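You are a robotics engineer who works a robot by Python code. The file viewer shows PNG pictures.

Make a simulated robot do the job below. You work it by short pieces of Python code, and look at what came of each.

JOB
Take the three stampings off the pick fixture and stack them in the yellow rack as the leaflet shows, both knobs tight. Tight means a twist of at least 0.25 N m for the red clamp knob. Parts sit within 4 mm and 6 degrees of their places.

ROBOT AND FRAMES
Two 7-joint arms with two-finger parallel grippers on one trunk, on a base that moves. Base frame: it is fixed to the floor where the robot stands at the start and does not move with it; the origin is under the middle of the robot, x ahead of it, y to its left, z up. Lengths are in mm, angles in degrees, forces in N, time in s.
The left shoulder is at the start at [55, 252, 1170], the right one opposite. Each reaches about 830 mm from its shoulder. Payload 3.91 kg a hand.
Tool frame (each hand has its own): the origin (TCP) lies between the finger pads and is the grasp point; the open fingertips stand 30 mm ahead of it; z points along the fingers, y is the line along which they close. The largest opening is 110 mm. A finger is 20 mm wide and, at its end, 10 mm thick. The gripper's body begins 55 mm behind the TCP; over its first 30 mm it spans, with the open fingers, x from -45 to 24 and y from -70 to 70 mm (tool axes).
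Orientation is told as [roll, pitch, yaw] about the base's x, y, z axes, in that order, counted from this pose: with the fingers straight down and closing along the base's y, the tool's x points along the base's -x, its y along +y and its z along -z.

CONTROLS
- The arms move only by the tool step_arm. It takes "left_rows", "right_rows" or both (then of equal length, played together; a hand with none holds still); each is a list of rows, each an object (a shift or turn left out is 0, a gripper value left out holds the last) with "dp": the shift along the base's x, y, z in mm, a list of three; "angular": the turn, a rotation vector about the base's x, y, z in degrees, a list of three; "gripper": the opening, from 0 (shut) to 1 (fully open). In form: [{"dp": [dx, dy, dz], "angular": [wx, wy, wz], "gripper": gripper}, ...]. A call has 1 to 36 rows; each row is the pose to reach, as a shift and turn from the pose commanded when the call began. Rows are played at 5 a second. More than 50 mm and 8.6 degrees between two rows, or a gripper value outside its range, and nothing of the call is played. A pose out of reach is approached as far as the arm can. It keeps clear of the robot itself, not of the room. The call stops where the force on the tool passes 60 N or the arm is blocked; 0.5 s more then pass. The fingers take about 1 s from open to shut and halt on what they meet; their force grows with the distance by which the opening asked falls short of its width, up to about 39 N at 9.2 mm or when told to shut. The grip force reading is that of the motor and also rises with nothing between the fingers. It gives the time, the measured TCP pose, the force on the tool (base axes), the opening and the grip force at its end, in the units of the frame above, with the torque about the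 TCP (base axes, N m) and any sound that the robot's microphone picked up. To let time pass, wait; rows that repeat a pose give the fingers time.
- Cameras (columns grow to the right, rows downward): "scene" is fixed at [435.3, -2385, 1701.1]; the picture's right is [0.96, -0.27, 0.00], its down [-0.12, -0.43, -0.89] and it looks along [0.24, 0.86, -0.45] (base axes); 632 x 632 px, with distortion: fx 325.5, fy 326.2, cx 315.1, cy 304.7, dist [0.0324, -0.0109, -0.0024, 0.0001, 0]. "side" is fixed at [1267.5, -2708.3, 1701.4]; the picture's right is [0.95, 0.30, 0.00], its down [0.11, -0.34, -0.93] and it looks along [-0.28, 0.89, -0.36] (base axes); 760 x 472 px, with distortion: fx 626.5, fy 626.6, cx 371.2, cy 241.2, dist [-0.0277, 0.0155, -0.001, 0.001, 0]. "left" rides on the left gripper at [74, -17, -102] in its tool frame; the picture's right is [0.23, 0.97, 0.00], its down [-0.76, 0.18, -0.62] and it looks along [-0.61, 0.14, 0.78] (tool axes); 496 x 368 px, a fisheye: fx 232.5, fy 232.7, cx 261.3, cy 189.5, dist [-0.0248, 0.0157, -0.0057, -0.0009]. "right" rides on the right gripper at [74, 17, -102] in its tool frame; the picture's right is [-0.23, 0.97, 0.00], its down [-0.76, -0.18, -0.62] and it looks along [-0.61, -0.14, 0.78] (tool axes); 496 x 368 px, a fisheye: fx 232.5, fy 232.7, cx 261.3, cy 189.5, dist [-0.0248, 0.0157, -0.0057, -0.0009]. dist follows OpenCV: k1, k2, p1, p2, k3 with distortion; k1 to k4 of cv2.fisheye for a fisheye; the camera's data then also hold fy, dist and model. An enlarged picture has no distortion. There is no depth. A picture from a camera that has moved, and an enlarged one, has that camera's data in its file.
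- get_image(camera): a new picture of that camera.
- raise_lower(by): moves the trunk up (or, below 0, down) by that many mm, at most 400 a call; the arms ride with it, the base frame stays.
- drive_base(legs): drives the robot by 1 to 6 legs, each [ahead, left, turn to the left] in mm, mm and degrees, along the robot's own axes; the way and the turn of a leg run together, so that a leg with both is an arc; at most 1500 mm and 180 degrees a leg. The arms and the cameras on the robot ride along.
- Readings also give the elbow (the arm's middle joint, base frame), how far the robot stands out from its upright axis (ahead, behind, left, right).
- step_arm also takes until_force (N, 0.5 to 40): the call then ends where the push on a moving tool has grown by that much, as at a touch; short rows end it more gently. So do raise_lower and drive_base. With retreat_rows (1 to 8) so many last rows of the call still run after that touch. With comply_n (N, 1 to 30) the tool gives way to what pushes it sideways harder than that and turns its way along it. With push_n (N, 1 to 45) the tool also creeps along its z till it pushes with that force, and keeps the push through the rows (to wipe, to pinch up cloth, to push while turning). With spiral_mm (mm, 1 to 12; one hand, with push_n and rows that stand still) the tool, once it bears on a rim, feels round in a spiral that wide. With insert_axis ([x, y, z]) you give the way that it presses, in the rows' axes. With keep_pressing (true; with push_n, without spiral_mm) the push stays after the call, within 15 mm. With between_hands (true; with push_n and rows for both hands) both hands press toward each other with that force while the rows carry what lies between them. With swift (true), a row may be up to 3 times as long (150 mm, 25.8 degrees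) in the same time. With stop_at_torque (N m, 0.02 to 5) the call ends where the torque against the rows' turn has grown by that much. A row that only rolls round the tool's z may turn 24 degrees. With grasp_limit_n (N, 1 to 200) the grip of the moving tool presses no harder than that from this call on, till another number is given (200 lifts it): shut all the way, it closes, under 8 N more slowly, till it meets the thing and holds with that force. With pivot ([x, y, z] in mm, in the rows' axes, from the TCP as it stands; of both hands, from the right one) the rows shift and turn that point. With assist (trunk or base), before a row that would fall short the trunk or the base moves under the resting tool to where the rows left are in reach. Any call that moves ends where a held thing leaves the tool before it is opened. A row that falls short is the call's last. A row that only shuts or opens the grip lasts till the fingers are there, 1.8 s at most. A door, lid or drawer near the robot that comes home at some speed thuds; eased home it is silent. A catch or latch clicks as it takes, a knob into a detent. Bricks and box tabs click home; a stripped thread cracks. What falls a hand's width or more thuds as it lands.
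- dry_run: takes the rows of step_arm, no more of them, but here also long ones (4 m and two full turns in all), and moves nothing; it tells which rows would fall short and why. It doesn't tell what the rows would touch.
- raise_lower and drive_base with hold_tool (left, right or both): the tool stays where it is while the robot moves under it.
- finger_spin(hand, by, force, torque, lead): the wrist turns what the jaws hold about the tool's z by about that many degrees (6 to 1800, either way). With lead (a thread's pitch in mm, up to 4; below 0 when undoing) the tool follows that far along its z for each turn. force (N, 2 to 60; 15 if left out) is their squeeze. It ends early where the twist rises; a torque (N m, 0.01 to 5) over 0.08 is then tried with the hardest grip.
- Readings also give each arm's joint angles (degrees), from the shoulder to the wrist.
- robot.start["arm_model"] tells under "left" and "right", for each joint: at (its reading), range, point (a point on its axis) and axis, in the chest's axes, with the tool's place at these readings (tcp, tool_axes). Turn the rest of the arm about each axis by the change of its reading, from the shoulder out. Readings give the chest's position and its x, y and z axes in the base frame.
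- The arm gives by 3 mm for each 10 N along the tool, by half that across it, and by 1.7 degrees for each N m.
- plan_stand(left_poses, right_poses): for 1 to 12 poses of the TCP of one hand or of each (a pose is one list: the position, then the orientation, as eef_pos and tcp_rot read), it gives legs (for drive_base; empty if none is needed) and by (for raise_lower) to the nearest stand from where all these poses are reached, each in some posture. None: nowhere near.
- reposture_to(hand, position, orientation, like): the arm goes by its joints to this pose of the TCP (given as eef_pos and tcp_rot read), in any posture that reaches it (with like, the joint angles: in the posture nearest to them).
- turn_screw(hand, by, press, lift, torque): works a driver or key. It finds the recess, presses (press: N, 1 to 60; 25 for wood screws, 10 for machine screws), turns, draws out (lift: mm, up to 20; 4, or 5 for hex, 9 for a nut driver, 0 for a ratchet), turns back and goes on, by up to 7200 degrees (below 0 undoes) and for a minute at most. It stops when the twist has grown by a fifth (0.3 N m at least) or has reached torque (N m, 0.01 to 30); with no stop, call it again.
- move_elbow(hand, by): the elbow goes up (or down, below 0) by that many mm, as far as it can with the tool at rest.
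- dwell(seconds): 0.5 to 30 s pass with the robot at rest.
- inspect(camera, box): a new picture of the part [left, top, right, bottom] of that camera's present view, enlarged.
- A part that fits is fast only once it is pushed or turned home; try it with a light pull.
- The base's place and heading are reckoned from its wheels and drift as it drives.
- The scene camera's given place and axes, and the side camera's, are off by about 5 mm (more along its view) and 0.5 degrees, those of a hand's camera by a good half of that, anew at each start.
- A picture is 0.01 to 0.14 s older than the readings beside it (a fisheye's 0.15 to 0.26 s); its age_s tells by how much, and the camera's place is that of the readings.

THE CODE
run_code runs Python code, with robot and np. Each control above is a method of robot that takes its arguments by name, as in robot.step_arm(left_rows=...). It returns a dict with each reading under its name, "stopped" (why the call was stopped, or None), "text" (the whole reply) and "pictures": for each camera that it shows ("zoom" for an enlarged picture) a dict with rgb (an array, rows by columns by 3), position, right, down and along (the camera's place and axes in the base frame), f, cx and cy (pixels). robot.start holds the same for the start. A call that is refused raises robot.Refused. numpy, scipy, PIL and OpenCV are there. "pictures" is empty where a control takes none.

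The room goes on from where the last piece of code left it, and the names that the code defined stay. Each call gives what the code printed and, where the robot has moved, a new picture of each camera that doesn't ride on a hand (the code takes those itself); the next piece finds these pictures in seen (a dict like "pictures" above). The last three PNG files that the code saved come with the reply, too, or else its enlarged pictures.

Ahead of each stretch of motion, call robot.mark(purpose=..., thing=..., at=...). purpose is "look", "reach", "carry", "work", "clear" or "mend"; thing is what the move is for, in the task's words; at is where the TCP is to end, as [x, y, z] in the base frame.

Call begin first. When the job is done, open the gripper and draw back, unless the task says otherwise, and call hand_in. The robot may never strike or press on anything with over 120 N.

Request:
begin()

```text
The code runs in /workdir/runs/start0.
time: 0.0
left_eef_pos: [457.4, -12.9, 1107.1]
left_tcp_rot: [0.1, 0.1, 0.1]
left_wrist_force: [-1.0, -0.6, 0.6]
left_torque: [0.0, 0.01, -0.02]
left_width: 109.9
left_grip_force: 0.0
left_joint angles: [119.6, 9.0, -76.2, 89.0, 96.2, -104.9, 81.7]
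left_elbow: [385.9, 273.2, 1214.5]
right_eef_pos: [286.7, -323.8, 1190.3]
right_tcp_rot: [0.0, 0.0, -0.1]
right_wrist_force: [0.3, -1.2, -0.4]
right_torque: [0.02, -0.03, 0.01]
right_width: 109.9
right_grip_force: 0.1
right_joint angles: [28.8, 119.2, 27.1, 131.0, -47.0, 92.4, -132.1]
right_elbow: [63.6, -537.9, 1344.2]
trunk travel left (down, up): [-431.0, 83.0]
robot x, y, heading: [0.8, -0.0, -0.1]
stands out: [504.0, 280.0, 340.0, 616.0]
chest position: [36.8, 0.0, 1177.7]
chest axes: [[0.9182, 0.0, -0.396], [0.0, 1.0, 0.0], [0.396, 0.0, 0.9182]]
at 0 s; pictures: scene, side
```

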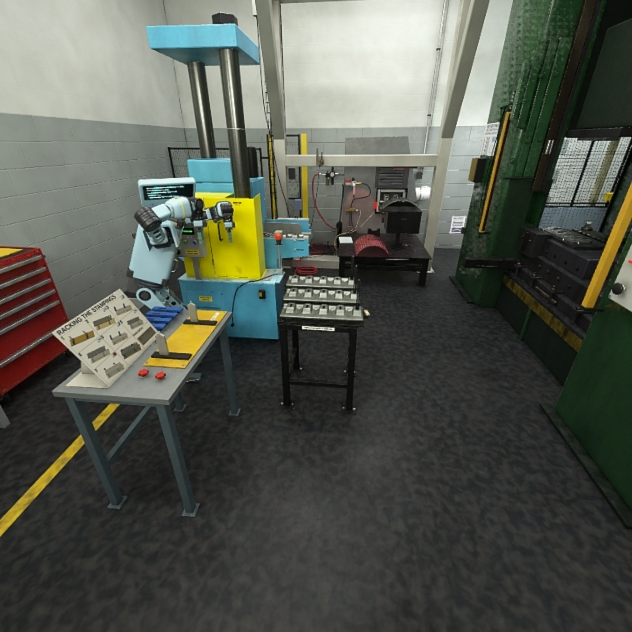

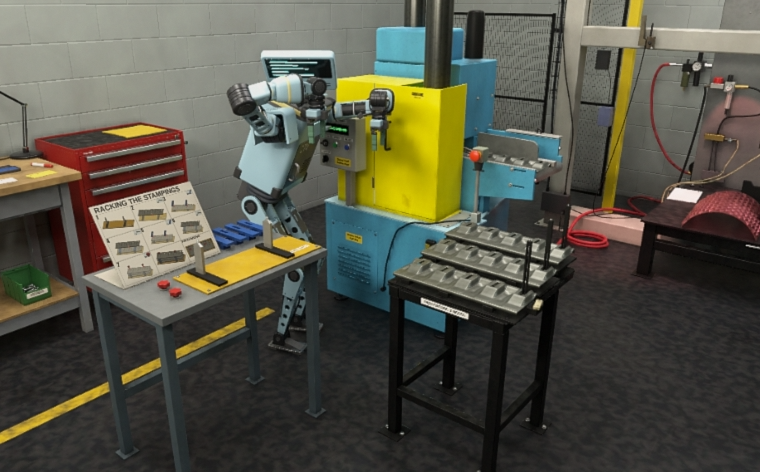

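```python
from PIL import Image
import json
def save(p,name): Image.fromarray(p['rgb']).save(name)
r=robot.inspect(camera='side',box=[80,175,230,295]); save(r['pictures']['zoom'],'a.png'); print({k:v for k,v in r['pictures']['zoom'].items() if k!='rgb'}, r['pictures']['zoom']['rgb'].shape)
r=robot.inspect(camera='scene',box=[50,280,165,395]); save(r['pictures']['zoom'],'b.png')
r=robot.inspect(camera='side',box=[140,200,330,320]); save(r['pictures']['zoom'],'c.png')
print(robot.start.keys()); print(robot.start['arm_model'])
```

```text
{'position': array([ 1267.5, -2708.3,  1701.4]), 'right': array([0.9525, 0.3046, 0.    ]), 'down': array([ 0.1091, -0.341 , -0.9337]), 'along': array([-0.2844,  0.8893, -0.358 ]), 'f': 2450.9, 'cx': 1230.4, 'cy': 260.0, 'age_s': 0.071} (473, 760, 3)
dict_keys(['stopped', 'text', 'time', 'left_eef_pos', 'left_tcp_rot', 'left_wrist_force', 'left_torque', 'left_width', 'left_grip_force', 'left_joint angles', 'left_elbow', 'right_eef_pos', 'right_tcp_rot', 'right_wrist_force', 'right_torque', 'right_width', 'right_grip_force', 'right_joint angles', 'right_elbow', 'trunk travel left (down, up)', 'robot x, y, heading', 'stands out', 'chest position', 'chest axes', 'pictures', 'arm_model'])
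{'left': {'at': [119.64, 8.97, -76.16, 89.0, 96.15, -104.91, 81.67], 'range': [[-66.0, 170.0], [-23.0, 147.0], [-147.0, 147.0], [2.0, 144.0], [-164.0, 164.0], [-115.0, 115.0], [-172.0, 172.0]], 'point': [[20.0, 182.0, 0.0], [20.0, 252.0, 0.0], [105.7, 267.6, 48.8], [306.1, 275.1, 171.1], [334.6, 186.3, 214.2], [340.5, -13.5, 275.1], [362.3, -13.4, 224.6]], 'axis': [[0.0, -1.0, 0.0], [-0.4946, 0.0, 0.8691], [-0.8585, -0.1559, -0.4885], [0.5126, -0.2363, -0.8254], [-0.0282, 0.9562, -0.2913], [-0.9081, -0.1463, -0.3923], [-0.3964, -0.001, 0.9181]], 'slides': [False, False, False, False, False, False, False], 'tcp': [415.8, -13.3, 100.6], 'tool_axes': [[-0.9181, -0.0014, -0.3964], [-0.0017, 1.0, 0.0004], [0.3964, 0.001, -0.9181]]}, 'right': {'at': [28.8, 119.19, 27.07, 131.05, -47.0, 92.45, -132.07], 'range': [[-66.0, 170.0], [-23.0, 147.0], [-147.0, 147.0], [2.0, 144.0], [-164.0, 164.0], [-115.0, 115.0], [-172.0, 172.0]], 'point': [[20.0, -182.0, 0.0], [20.0, -252.0, 0.0], [-3.5, -339.2, 42.7], [-40.5, -535.9, 165.5], [24.6, -478.5, 220.5], [149.6, -323.7, 284.4], [171.4, -323.7, 233.9]], 'axis': [[0.0, -1.0, 0.0], [-0.8763, 0.0, -0.4817], [-0.2349, -0.873, 0.4274], [-0.7733, 0.4343, 0.462], [0.5984, 0.7407, 0.3054], [-0.6806, 0.6711, -0.2939], [0.3967, 0.0004, -0.9179]], 'slides': [False, False, False, False, False, False, False], 'tcp': [225.0, -323.7, 109.9], 'tool_axes': [[-0.9179, 0.0015, -0.3967], [0.0012, 1.0, 0.0009], [0.3967, 0.0004, -0.9179]]}}
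at 0 s; pictures: a.png, b.png, c.png
```

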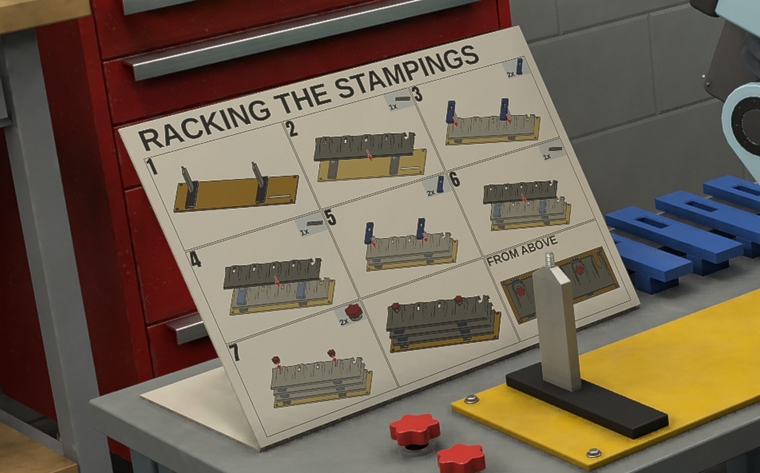

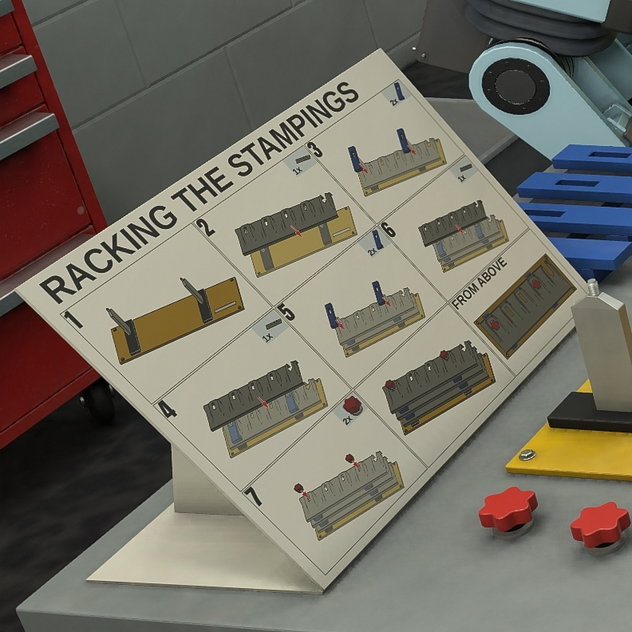

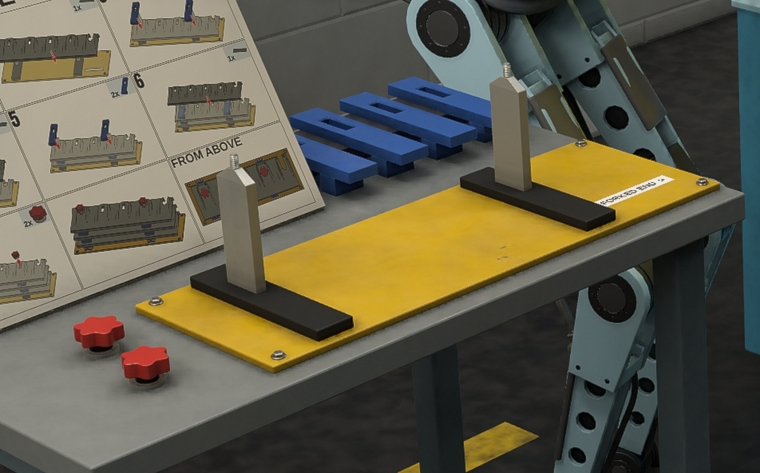

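```python
def zoom(cam,box,name=None):
    r=robot.inspect(camera=cam,box=box); p=r['pictures']['zoom']
    if name: save(p,name)
    return p
zoom('side',[100,190,170,240],'a.png')
zoom('side',[155,185,215,240],'b.png')
zoom('side',[115,230,220,290],'c.png')
```

```text
at 0 s; pictures: a.png, b.png, c.png
```

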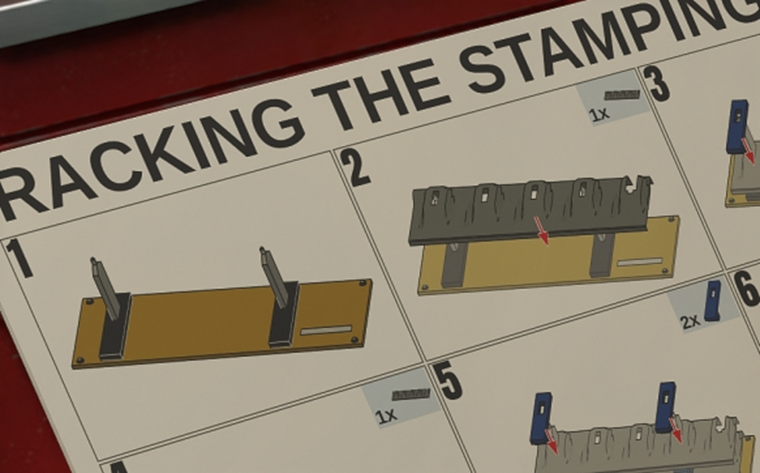

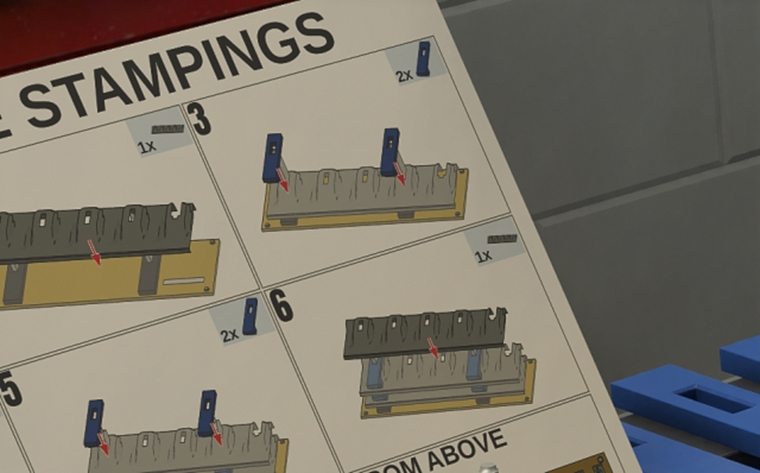

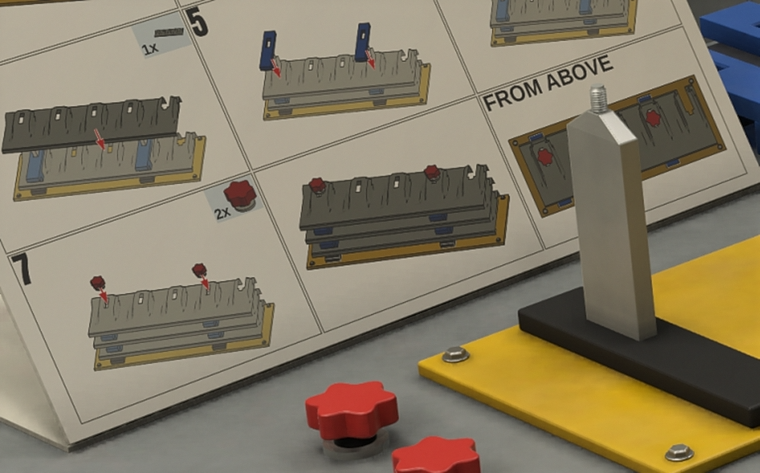

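```python
zoom('side',[385,205,585,335],'a.png')
zoom('scene',[270,255,380,345],'b.png')
zoom('scene',[125,285,240,400],'c.png')
```

```text
at 0 s; pictures: a.png, b.png, c.png
```

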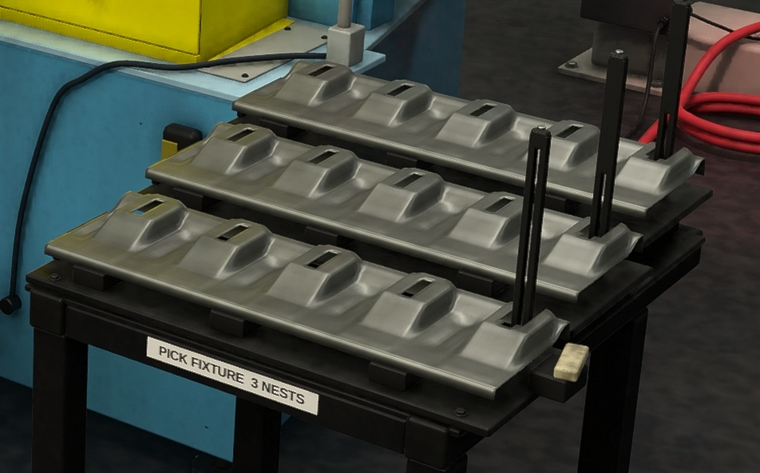

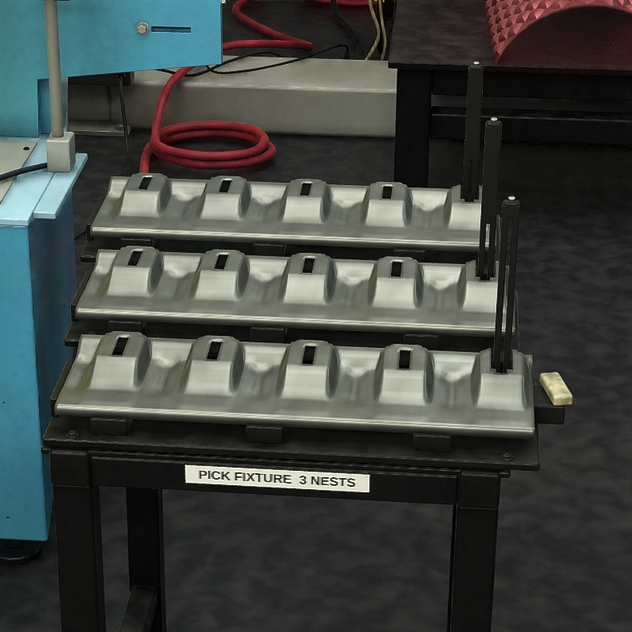

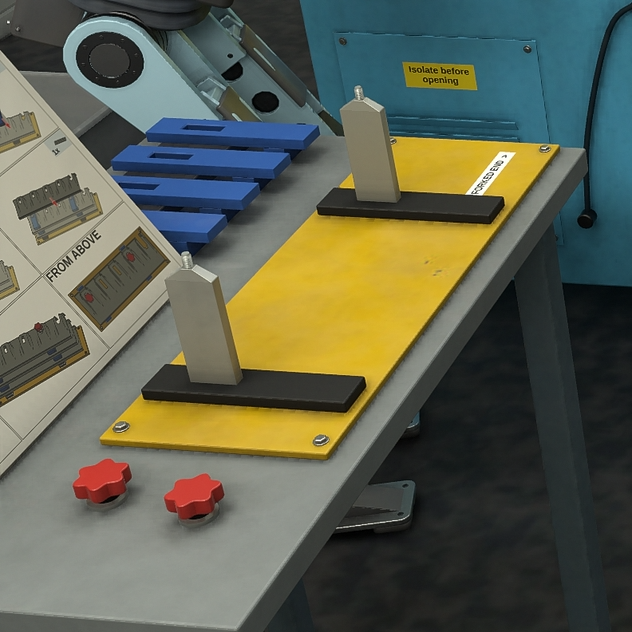

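```python
Z={}
def Zm(key,cam,box,name=None):
    p=zoom(cam,box,name); Z[key]=p; print(key,p['rgb'].shape,p['f'],p['cx'],p['cy']); return p
Zm('s1','side',[390,235,480,300],'a.png')
Zm('s2','side',[480,215,580,325],'b.png')
Zm('s3','side',[440,210,540,275],'c.png')
print(robot.start['pictures'].keys())
print({k:v for k,v in robot.start['pictures']['side'].items() if k!='rgb'})
print({k:v for k,v in robot.start['pictures']['scene'].items() if k!='rgb'})
```

```text
s1 (473, 760, 3) 4550.9 -83.9 44.6
s2 (473, 760, 3) 2683.9 -301.5 112.1
s3 (473, 760, 3) 4550.9 -483.7 226.5
dict_keys(['scene', 'right', 'left', 'side'])
{'position': array([ 1267.5, -2708.3,  1701.4]), 'right': array([0.9525, 0.3046, 0.    ]), 'down': array([ 0.1091, -0.341 , -0.9337]), 'along': array([-0.2844,  0.8893, -0.358 ]), 'f': 626.5, 'cx': 371.2, 'cy': 241.2, 'fy': 626.6, 'dist': array([-0.0277,  0.0155, -0.001 ,  0.001 ,  0.    ]), 'model': 'radial', 'age_s': 0.071}
{'position': array([  435.3, -2385. ,  1701.1]), 'right': array([ 0.9622, -0.2724,  0.    ]), 'down': array([-0.1228, -0.434 , -0.8925]), 'along': array([ 0.2431,  0.8588, -0.451 ]), 'f': 325.5, 'cx': 315.1, 'cy': 304.7, 'fy': 326.2, 'dist': array([ 0.0324, -0.0109, -0.0024,  0.0001,  0.    ]), 'model': 'radial', 'age_s': 0.052}
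at 0 s; pictures: a.png, b.png, c.png
```

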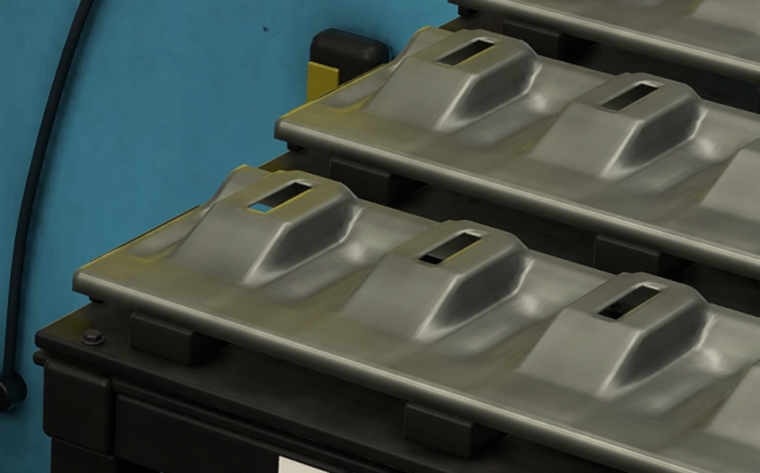

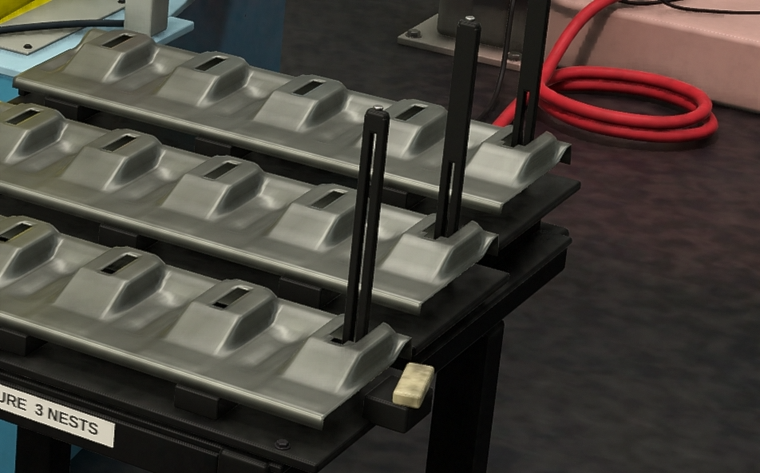

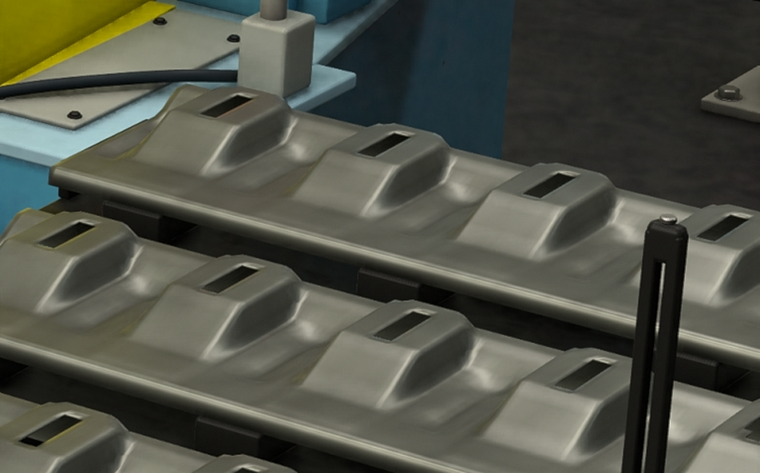

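```python
Zm('c1','scene',[275,275,330,330],'a.png')
Zm('c2','scene',[320,262,378,330],'b.png')
Zm('c3','scene',[325,295,375,330],'c.png')
```

```text
c1 (632, 632, 3) 3737.5 460.6 340.7
c2 (632, 632, 3) 3032.2 0.3 396.4
c3 (632, 632, 3) 4115.6 -124.8 217.4
at 0 s; pictures: a.png, b.png, c.png
```

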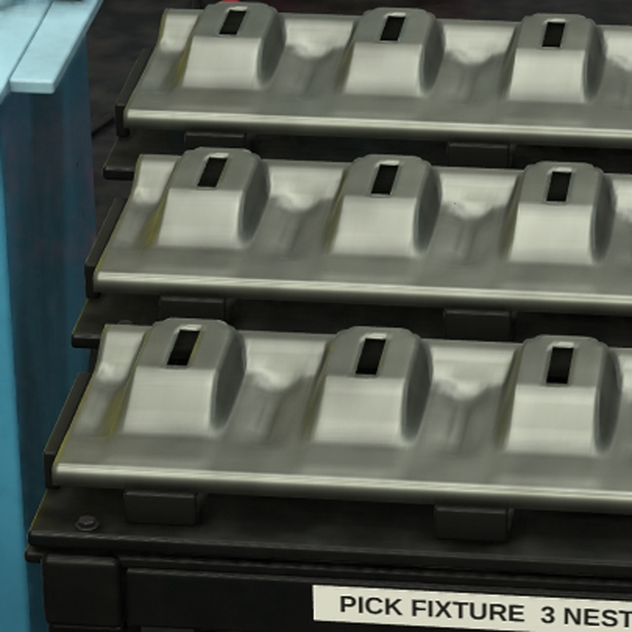

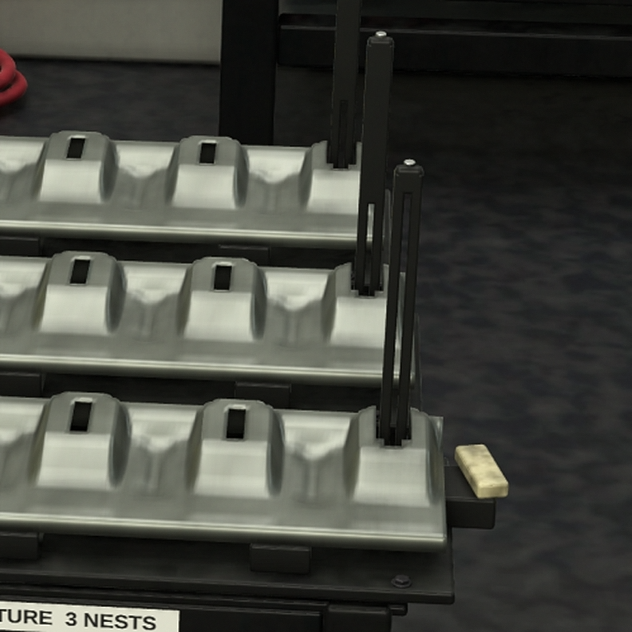

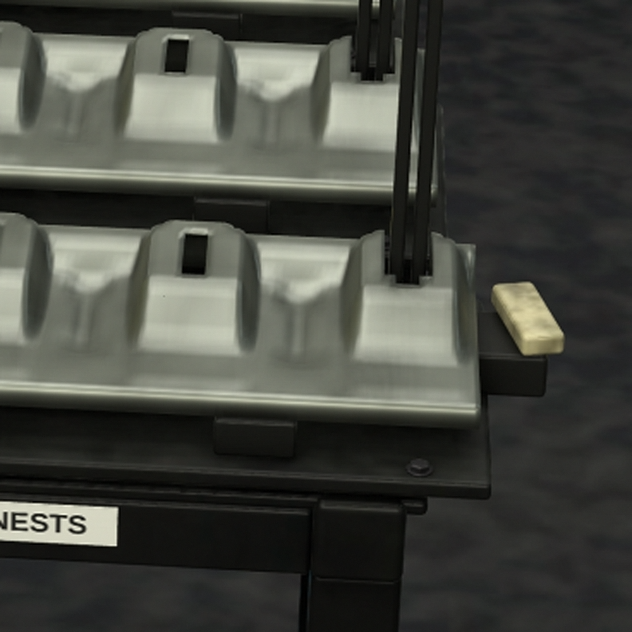

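```python
import cv2
save(robot.start['pictures']['left'],'a.png'); save(robot.start['pictures']['right'],'b.png')
print({k:v for k,v in robot.start['pictures']['left'].items() if k!='rgb'})
def ray(p,u,v):
    fx=p['f']; fy=p.get('fy',fx)
    if 'dist' in p and p['dist'] is not None:
        K=np.array([[fx,0,p['cx']],[0,fy,p['cy']],[0,0,1.]])
        pt=np.array([[[u,v]]],float)
        if p['model']=='radial': x,y=cv2.undistortPoints(pt,K,np.array(p['dist'],float))[0,0]
        else: x,y=cv2.fisheye.undistortPoints(pt,K,np.array(p['dist'],float))[0,0]
    else: x=(u-p['cx'])/fx; y=(v-p['cy'])/fy
    d=np.array(p['right'])*x+np.array(p['down'])*y+np.array(p['along'])
    return np.array(p['position'],float), d/np.linalg.norm(d)
def tri(*obs):
    A=np.zeros((3,3)); b=np.zeros(3); rs=[]
    for p,u,v in obs:
        if isinstance(p,str): p=Z[p]
        o,d=ray(p,u,v); M=np.eye(3)-np.outer(d,d); A+=M; b+=M@o; rs.append((o,M))
    X=np.linalg.solve(A,b)
    return X, [round(float(np.linalg.norm(M@(X-o))),1) for o,M in rs]
def onz(p,u,v,z):
    if isinstance(p,str): p=Z[p]
    o,d=ray(p,u,v); return o+d*(z-o[2])/d[2]
def proj(p,X):
    if isinstance(p,str): p=Z[p]
    X=np.atleast_2d(np.array(X,float))-np.array(p['position'])
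    c=np.stack([X@np.array(p['right']),X@np.array(p['down']),X@np.array(p['along'])],1)
    fx=p['f']; fy=p.get('fy',fx)
    if 'dist' in p and p['dist'] is not None:
        K=np.array([[fx,0,p['cx']],[0,fy,p['cy']],[0,0,1.]])
        if p['model']=='radial': uv,_=cv2.projectPoints(c,np.zeros(3),np.zeros(3),K,np.array(p['dist'],float))
        else: uv,_=cv2.fisheye.projectPoints(c.reshape(-1,1,3),np.zeros(3),np.zeros(3),K,np.array(p['dist'],float))
        return uv.reshape(-1,2)
    return np.stack([c[:,0]/c[:,2]*fx+p['cx'],c[:,1]/c[:,2]*fy+p['cy']],1)
np.set_printoptions(precision=1,suppress=True)
print('A1',tri(('s1',280,197),('c1',184,347)))
print('A2',tri(('s1',451,248),('c1',371,356)))
print('A3',tri(('s1',630,302),('c1',561,365)))
print('A4',tri(('s2',232,298),('c2',236,423)))
print('B1',tri(('s1',466,52),('c1',213,171)))
print('B2',tri(('s1',631,96),('c1',385,178)))
print('B3',tri(('s3',402,325),('c1',559,186)))
print('B4',tri(('s3',583,374),('c2',223,277)))
print('C1',tri(('s3',227,105),('c1',233,21)))
print('C2',tri(('s3',386,144),('c1',394,27)))
print('C3',tri(('s3',552,184),('c1',554,34)))
print('C4',tri(('s3',724,226),('c2',207,152)))
print('postA',tri(('s2',377,108),('c2',409,162)))
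print('postB',tri(('s2',470,18),('c2',380,34)))
print('A corner near-left',tri(('s1',75,276),('c1',54,470)))
print('A corner near-right',tri(('s2',324,418),('c2',445,538)))
print('A corner far-right',tri(('s2',409,338),('c2',443,418)))
print('B corner near-left',tri(('s1',276,124),('c1',95,278)))
print('bolt',tri(('s1',93,335),('c1',87,521)),tri(('s2',283,443),('c2',402,581)))
```

```text
{'position': array([ 385. ,  -30.2, 1207.5]), 'right': array([-2.275e-01,  9.737e-01,  6.000e-04]), 'down': array([0.7612, 0.1774, 0.6237]), 'along': array([ 0.6073,  0.1424, -0.7816]), 'f': 232.5, 'cx': 261.3, 'cy': 189.5, 'fy': 232.7, 'dist': array([-0.0248,  0.0157, -0.0057, -0.0009]), 'model': 'fisheye', 'age_s': 0.21}
A1 (array([ 786.3, -592.1,  782.9]), [5.1, 5.1])
A2 (array([ 882.7, -626.4,  781.1]), [5.3, 5.3])
A3 (array([ 979.3, -663.9,  780.6]), [5.3, 5.3])
A4 (array([1076.4, -697.8,  778.4]), [5.1, 5.1])
B1 (array([ 844.8, -402.2,  799.5]), [5.8, 5.8])
B2 (array([ 941.1, -435.7,  797.8]), [5.8, 5.8])
B3 (array([1036.8, -473.4,  797.2]), [5.8, 5.8])
B4 (array([1133.1, -510.7,  796.7]), [5.8, 5.8])
C1 (array([ 900.4, -210.9,  815.4]), [6.4, 6.4])
C2 (array([ 997. , -246.6,  814.4]), [6.3, 6.3])
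C3 (array([1093. , -280.1,  812.5]), [6.7, 6.7])
C4 (array([1188.4, -316.4,  812.2]), [6.5, 6.5])
postA (array([1177. , -724.9,  965. ]), [4.7, 4.7])
postB (array([1234.9, -532. ,  979.4]), [5.8, 5.8])
A corner near-left (array([ 699.1, -670.9,  760.5]), [4.5, 4.5])
A corner near-right (array([1165.3, -844.4,  756.4]), [5.0, 5.0])
A corner far-right (array([1217.7, -716.6,  771.9]), [5.3, 5.3])
B corner near-left (array([ 757.8, -482. ,  777.4]), [5.3, 5.3])
bolt (array([ 712.9, -685.1,  735.6]), [4.7, 4.7]) (array([1136.8, -846.3,  731. ]), [5.5, 5.5])
at 0 s; pictures: a.png, b.png
```

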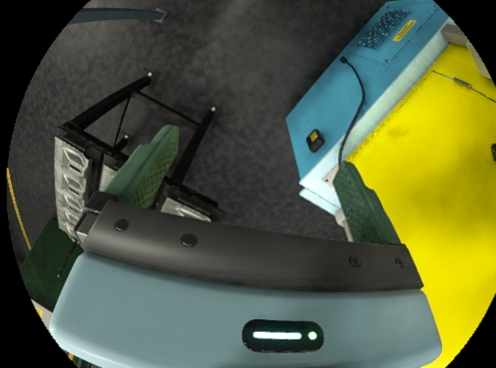

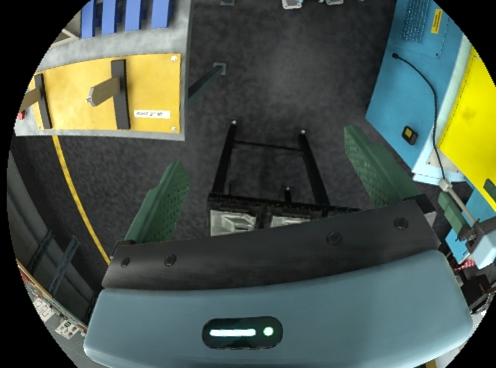

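```python
Zm('s4','side',[150,230,240,305],'a.png')
Zm('s5','side',[240,210,330,275],'b.png')
Zm('s6','side',[205,210,275,255],'c.png')
```

```text
s4 (473, 760, 3) 3932.4 1489.9 69.9
s5 (473, 760, 3) 4550.9 1006.9 226.5
s6 (473, 760, 3) 6566.0 1757.6 326.9
at 0 s; pictures: a.png, b.png, c.png
```

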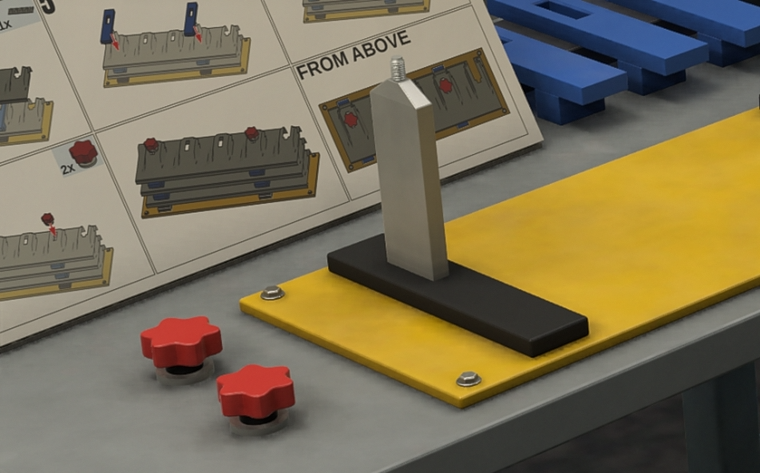

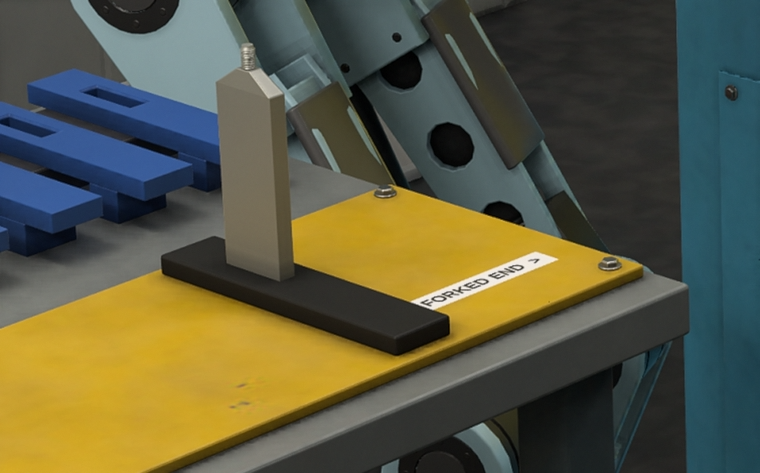

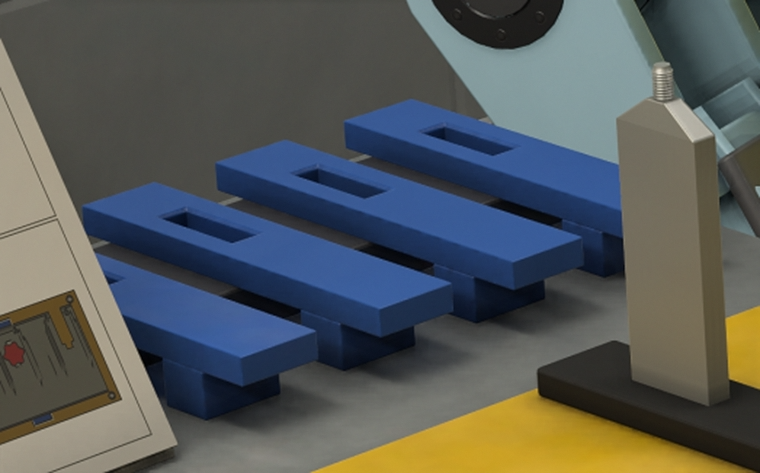

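```python
Zm('c4','scene',[133,325,198,390],'a.png')
Zm('c5','scene',[175,290,235,345],'b.png')
Zm('c6','scene',[138,295,190,340],'c.png')
```

```text
c4 (632, 632, 3) 3185.4 1769.8 -198.8
c5 (632, 632, 3) 3460.7 1481.5 179.8
c6 (632, 632, 3) 4023.7 2171.0 157.2
at 0 s; pictures: a.png, b.png, c.png
```

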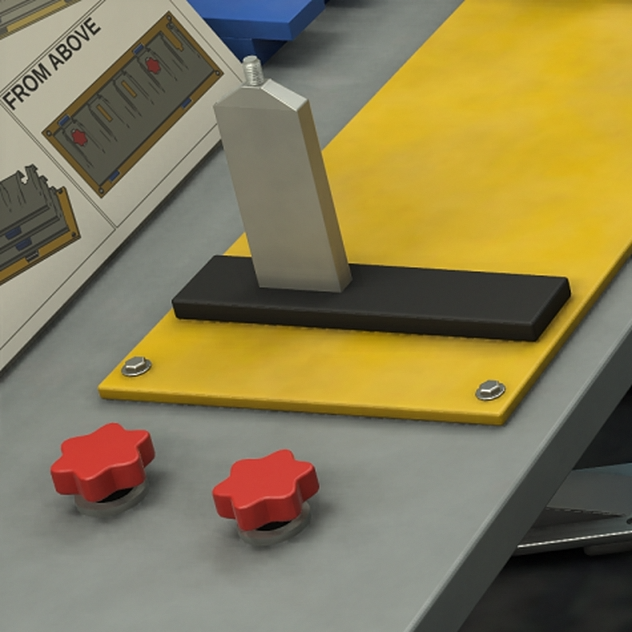

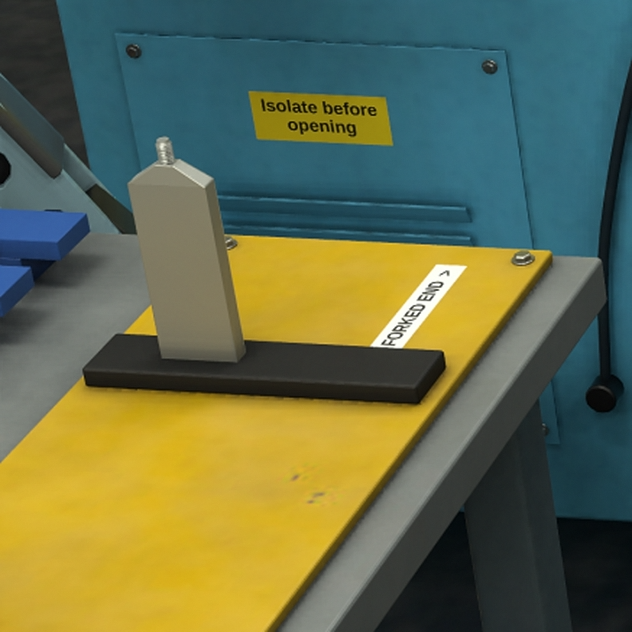

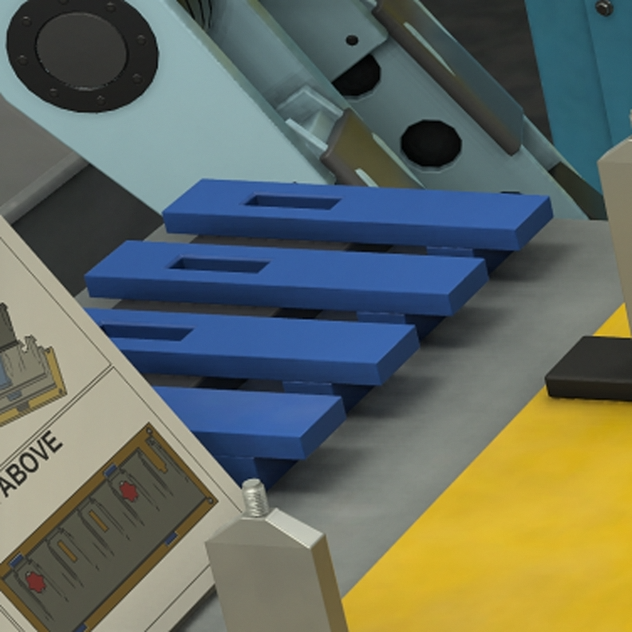

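```python
print('stud1',tri(('s4',398,60),('c4',251,59)))
print('stud2',tri(('s5',248,45),('c5',163,140)))
print('knob1',tri(('s4',181,331),('c4',103,452)))
print('knob2',tri(('s4',256,380),('c4',265,480)))
print('bolts',tri(('s4',272,290),('c4',136,363)),tri(('s4',468,377),('c4',489,388)),tri(('s5',609,262),('c5',523,256)))
print('plate corners',tri(('s4',241,299),('c4',98,388)),tri(('s4',461,399),('c4',503,415)),tri(('s5',643,265),('c5',552,252)))
print('pad1',tri(('s4',328,256),('c4',172,301)),tri(('s4',533,342),('c4',536,322)),tri(('s4',588,319),('c4',570,278)))
print('pad2',tri(('s5',162,257),('c5',83,369)),tri(('s5',397,339),('c5',420,384)),tri(('s5',450,317),('c5',444,352)))
print('post1 base',tri(('s4',433,281),('c4',341,292)),tri(('s4',387,262),('c4',260,287)),tri(('s4',448,274),('c4',352,279)))
print('post1 shoulder',tri(('s4',417,110),('c4',298,112)),tri(('s4',370,94),('c4',214,105)),tri(('s4',432,104),('c4',308,100)))
print('post2 base',tri(('s5',280,281),('c5',237,362)),tri(('s5',226,263),('c5',161,358)),tri(('s5',294,275),('c5',246,353)))
print('post2 shoulder',tri(('s5',270,99),('c5',205,188)),tri(('s5',216,82),('c5',128,183)),tri(('s5',284,93),('c5',214,179)))
print('sp4',tri(('s6',345,121),('c6',163,212)),tri(('s6',410,99),('c6',203,179)),tri(('s6',468,141),('c6',293,202)))
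print('sp3',tri(('s6',216,163),('c6',84,276)),tri(('s6',284,140),('c6',128,240)),tri(('s6',514,263),('c6',448,288)),tri(('s6',582,237),('c6',486,258)),tri(('s6',343,181),('c6',219,264)))
print('sp3 lower corner',tri(('s6',514,290),('c6',450,316)))
print('sp2',tri(('s6',380,309),('c6',378,361)),tri(('s6',452,282),('c6',416,325)))
print('sp1',tri(('s6',241,359),('c6',301,434)),tri(('s6',316,330),('c6',343,396)))
print('table corner',tri(('s5',688,284),('c5',601,258)))
p=zoom('right',[10,0,210,150],'a.png'); Z['r0']=p; print(p['rgb'].shape,p['f'])
```

```text
stud1 (array([  111.7, -1014.5,   951.4]), [2.1, 2.1])
stud2 (array([ 227.8, -732.2,  953. ]), [4.4, 4.4])
knob1 (array([   45.4, -1136. ,   836.5]), [1.8, 1.8])
knob2 (array([  113.7, -1170.7,   833.6]), [2.1, 2.1])
bolts (array([   42.8, -1052.4,   823.9]), [1.8, 1.8]) (array([  196.7, -1107.3,   818.6]), [2.1, 2.1]) (array([ 387.1, -648.1,  821.8]), [4.3, 4.3])
plate corners (array([   27.2, -1059.5,   818.9]), [2.3, 2.3]) (array([  203.3, -1125.3,   815.3]), [2.0, 2.0]) (array([ 402.4, -638.9,  817.9]), [4.8, 4.8])
pad1 (array([   53.3, -1013.9,   829.3]), [1.8, 1.8]) (array([  216.1, -1073.6,   826.8]), [1.7, 1.7]) (array([  229.5, -1040.4,   826.9]), [2.3, 2.3])
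pad2 (array([ 169.5, -731.1,  830.4]), [3.5, 3.5]) (array([ 333. , -793. ,  829.5]), [2.8, 2.8]) (array([ 345. , -756.5,  827.6]), [4.0, 4.0])
post1 base (array([  128.3, -1028.4,   830.2]), [2.2, 2.2]) (array([   91.9, -1015.9,   831.4]), [2.1, 2.1]) (array([  132.4, -1020. ,   831.2]), [2.3, 2.3])
post1 shoulder (array([  128.7, -1027.5,   929. ]), [2.7, 2.7]) (array([   91.7, -1013.9,   929.6]), [1.7, 1.7]) (array([  131.8, -1017.9,   929.1]), [2.8, 2.8])
post2 base (array([ 244.1, -744.6,  830.7]), [3.9, 3.9]) (array([ 207.1, -732.1,  831.7]), [3.7, 3.7]) (array([ 248.4, -737.1,  831.4]), [4.1, 4.1])
post2 shoulder (array([ 244.2, -743.5,  929.5]), [4.2, 4.2]) (array([ 207.7, -731.1,  930.9]), [3.9, 3.9]) (array([ 248.3, -735.8,  930.4]), [4.4, 4.4])
sp4 (array([  -4.9, -556.8,  849.4]), [4.2, 4.2]) (array([   8.5, -528.7,  850.7]), [4.3, 4.3]) (array([  50.7, -560. ,  848.2]), [4.1, 4.1])
sp3 (array([ -29.3, -613.3,  848.7]), [3.9, 3.9]) (array([ -15. , -586. ,  850.7]), [3.7, 3.7]) (array([ 126.7, -665.6,  845.2]), [2.4, 2.4]) (array([ 140.7, -639.1,  846.3]), [3.9, 3.9]) (array([  26.3, -614.7,  847.6]), [4.1, 4.1])
sp3 lower corner (array([ 125.5, -666.2,  833.1]), [3.8, 3.8])
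sp2 (array([ 104.1, -726.8,  845.8]), [3.1, 3.1]) (array([ 116.5, -695.7,  845.8]), [3.9, 3.9])
sp1 (array([  80. , -784. ,  845.2]), [2.4, 2.4]) (array([  93.2, -754.5,  846.1]), [3.4, 3.4])
table corner (array([ 427.6, -638.8,  810.3]), [4.7, 4.7])
(496, 496, 3) 251.8
at 0 s; pictures: a.png
```

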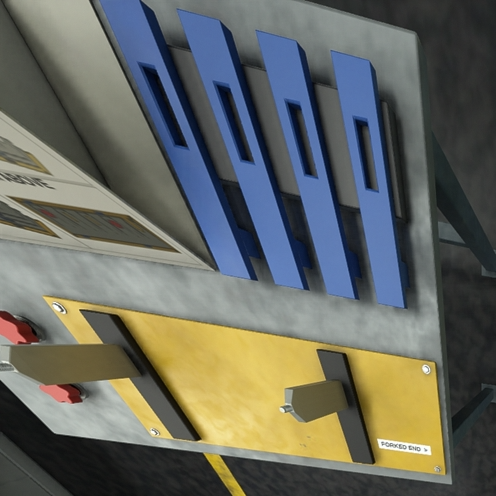

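```python
Zm('s7','side',[215,40,415,165],'a.png')
Zm('s8','side',[150,150,450,380],'b.png')
Zm('c7','scene',[120,170,260,310],'c.png')
```

```text
s7 (473, 760, 3) 2356.8 592.6 759.2
s8 (473, 760, 3) 1281.1 526.8 186.9
c7 (632, 632, 3) 1482.2 880.5 606.7
at 0 s; pictures: a.png, b.png, c.png
```

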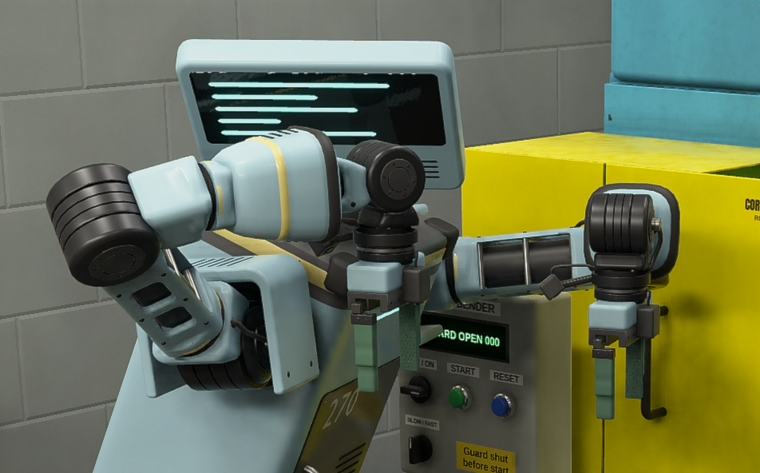

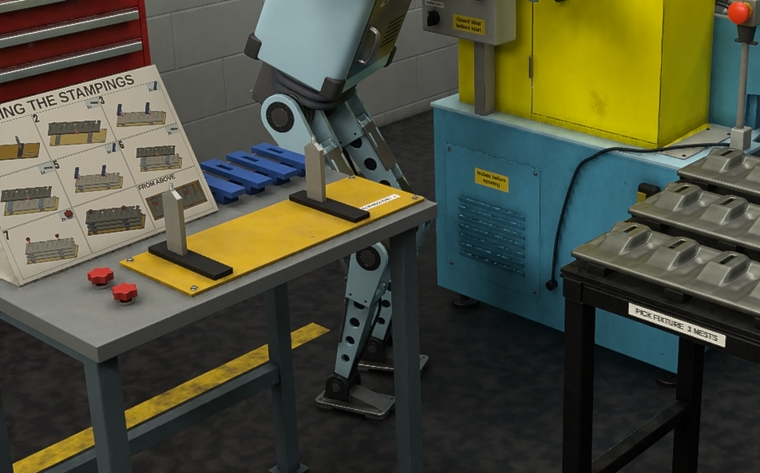

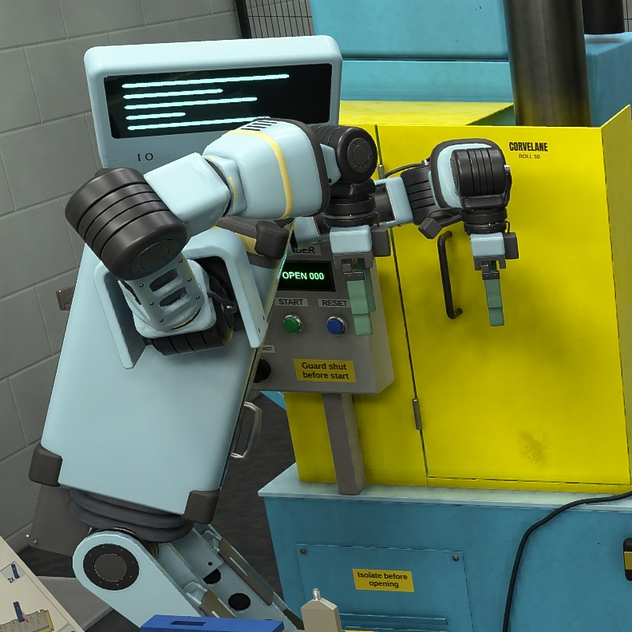

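```python
S=robot.start['pictures']; Z['S']=S['side']; Z['C']=S['scene']; Z['L']=S['left']; Z['R']=S['right']
print('table feet',[onz('C',u,v,0) for u,v in [(117,503),(190,511),(235,413),(180,408)]])
print('fixture feet',[onz('C',u,v,0) for u,v in [(287,405),(350,409),(297,369),(350,372)]])
print('press',tri(('s8',431,103),('c7',258,493)))
print('press base',[onz('S',u,v,60) for u,v in [(326,290),(445,331)]])
print('press base top',tri(('S',325,200),('C',179,277)))
print('robot feet',[onz('s8',u,v,5) for u,v in [(318,402),(380,418),(395,403),(425,368),(430,357)]])
print('cabinet',[onz('C',u,v,100) for u,v in [(70,350),(0,400)]])
print('table near corner',onz('s8',98,347,812), onz('S',83,277,812), onz('C',53,391,812),onz('C',170,401,812))
print('leaflet',tri(('s8',154,65),('C',119,289)), tri(('S',88,208),('C',54,333)), tri(('s4',543,145),('c6',240,512)), tri(('S',124,288),('C',109,388)))
Zm('s9','side',[295,85,405,160],'a.png')
Zm('c8','scene',[180,190,245,255],'b.png')
```

```text
table feet [array([ -267.5, -1072.9,     0. ]), array([   99.2, -1222.7,     0. ]), array([ 358.9, -603.7,    0. ]), array([ -11.8, -447.3,    0. ])]
fixture feet [array([ 722.5, -628.1,    0. ]), array([1144.4, -787.9,    0. ]), array([ 884.1, -245.9,    0. ]), array([1294.7, -402.7,    0. ])]
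press (array([ 30.1, 317.4, 682.5]), [8.1, 8.1])
press base [array([-45.8, 495.2,  60. ]), array([745.5, 215.3,  60. ])]
press base top (array([ 45.4, 295.8, 700.5]), [1.0, 1.0])
robot feet [array([-121. , -129.9,    5. ]), array([  62.7, -153.3,    5. ]), array([ 69.7, -74.2,   5. ]), array([ 74.2, 119.9,   5. ]), array([ 64.2, 181.4,   5. ])]
cabinet [array([-926. ,  405.3,  100. ]), array([-1159.3,  -143.9,   100. ])]
table near corner [  162.8 -1312.9   812. ] [ -285.6 -1135.2   812. ] [ -281.1 -1137.5   812. ] [  162.3 -1323.2   812. ]
leaflet (array([ -69.1, -764.2, 1068.9]), [4.3, 4.3]) (array([ -184.3, -1166.8,  1081.4]), [1.5, 1.5]) (array([  47.4, -777.7,  805.5]), [0.5, 0.5]) (array([  -71. , -1190.4,   823.7]), [2.4, 2.4])
s9 (473, 760, 3) 3936.7 513.7 982.8
c8 (632, 632, 3) 3185.4 1313.4 1111.9
at 0 s; pictures: a.png, b.png
```

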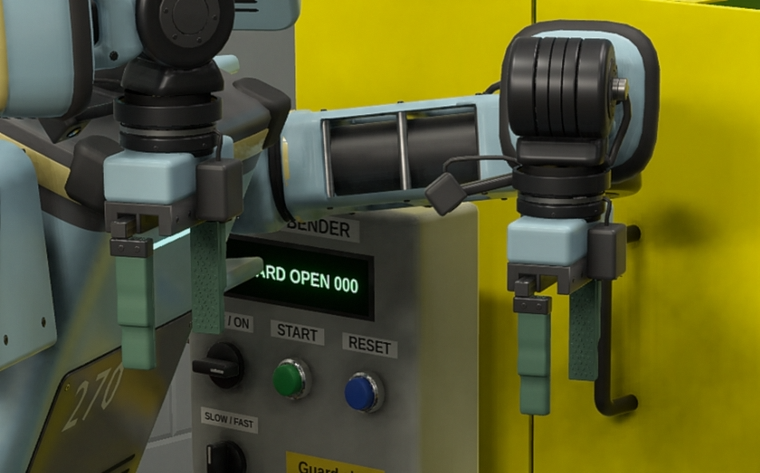

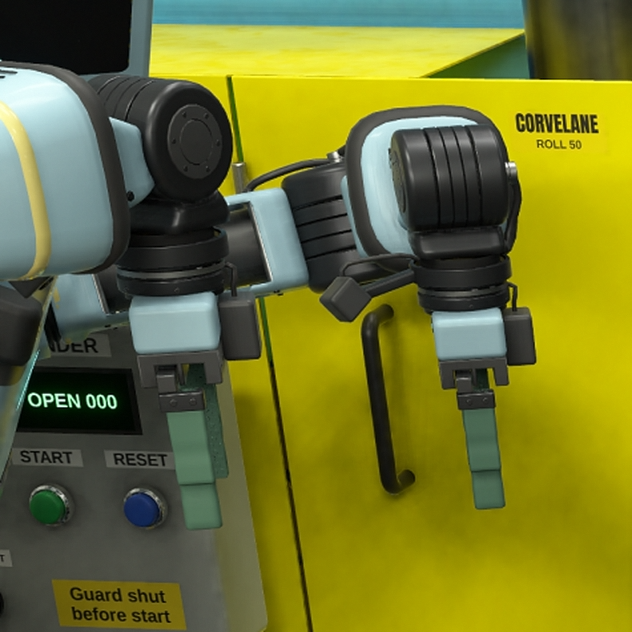

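```python
def ps(**k):
    try:
        r=robot.plan_stand(**k); print(r['text'][:600] if isinstance(r,dict) else r); return r
    except robot.Refused as e: print('REF',e)
for yaw in (-110,-60,-160):
    print('yaw',yaw)
    ps(right_poses=[[45,-1136,850,0,0,yaw],[114,-1171,850,0,0,yaw]])
    ps(left_poses=[[45,-1136,850,0,0,yaw],[114,-1171,850,0,0,yaw]])
print('stamp')
ps(left_poses=[[979,-664,790,0,0,-110],[1037,-473,810,0,0,-110],[1093,-280,825,0,0,-110]])
ps(left_poses=[[979,-664,790,0,0,-110],[189,-826,870,0,0,-22]])
ps(right_poses=[[979,-664,790,0,0,-110],[189,-826,870,0,0,-22]])
```

```text
yaw -110
legs: [[-300.0, -675.0, 0.0]]
by: 0.0
legs: [[450.0, -1200.0, 0.0], [0.0, 0.0, 15.0]]
by: 0.0
yaw -60
legs: [[-300.0, -675.0, 0.0]]
by: 0.0
legs: [[450.0, -1200.0, 0.0], [0.0, 0.0, 15.0]]
by: 0.0
yaw -160
legs: [[-300.0, -675.0, 0.0]]
by: 0.0
legs: [[450.0, -1200.0, 0.0], [0.0, 0.0, 15.0]]
by: 0.0
stamp
legs: [[525.0, -300.0, 0.0], [0.0, 0.0, -60.0]]
by: -100.0
legs: [[600.0, -900.0, 0.0]]
by: 0.0
legs: [[450.0, -225.0, 0.0]]
by: -100.0
at 0 s; pictures: scene, side
```

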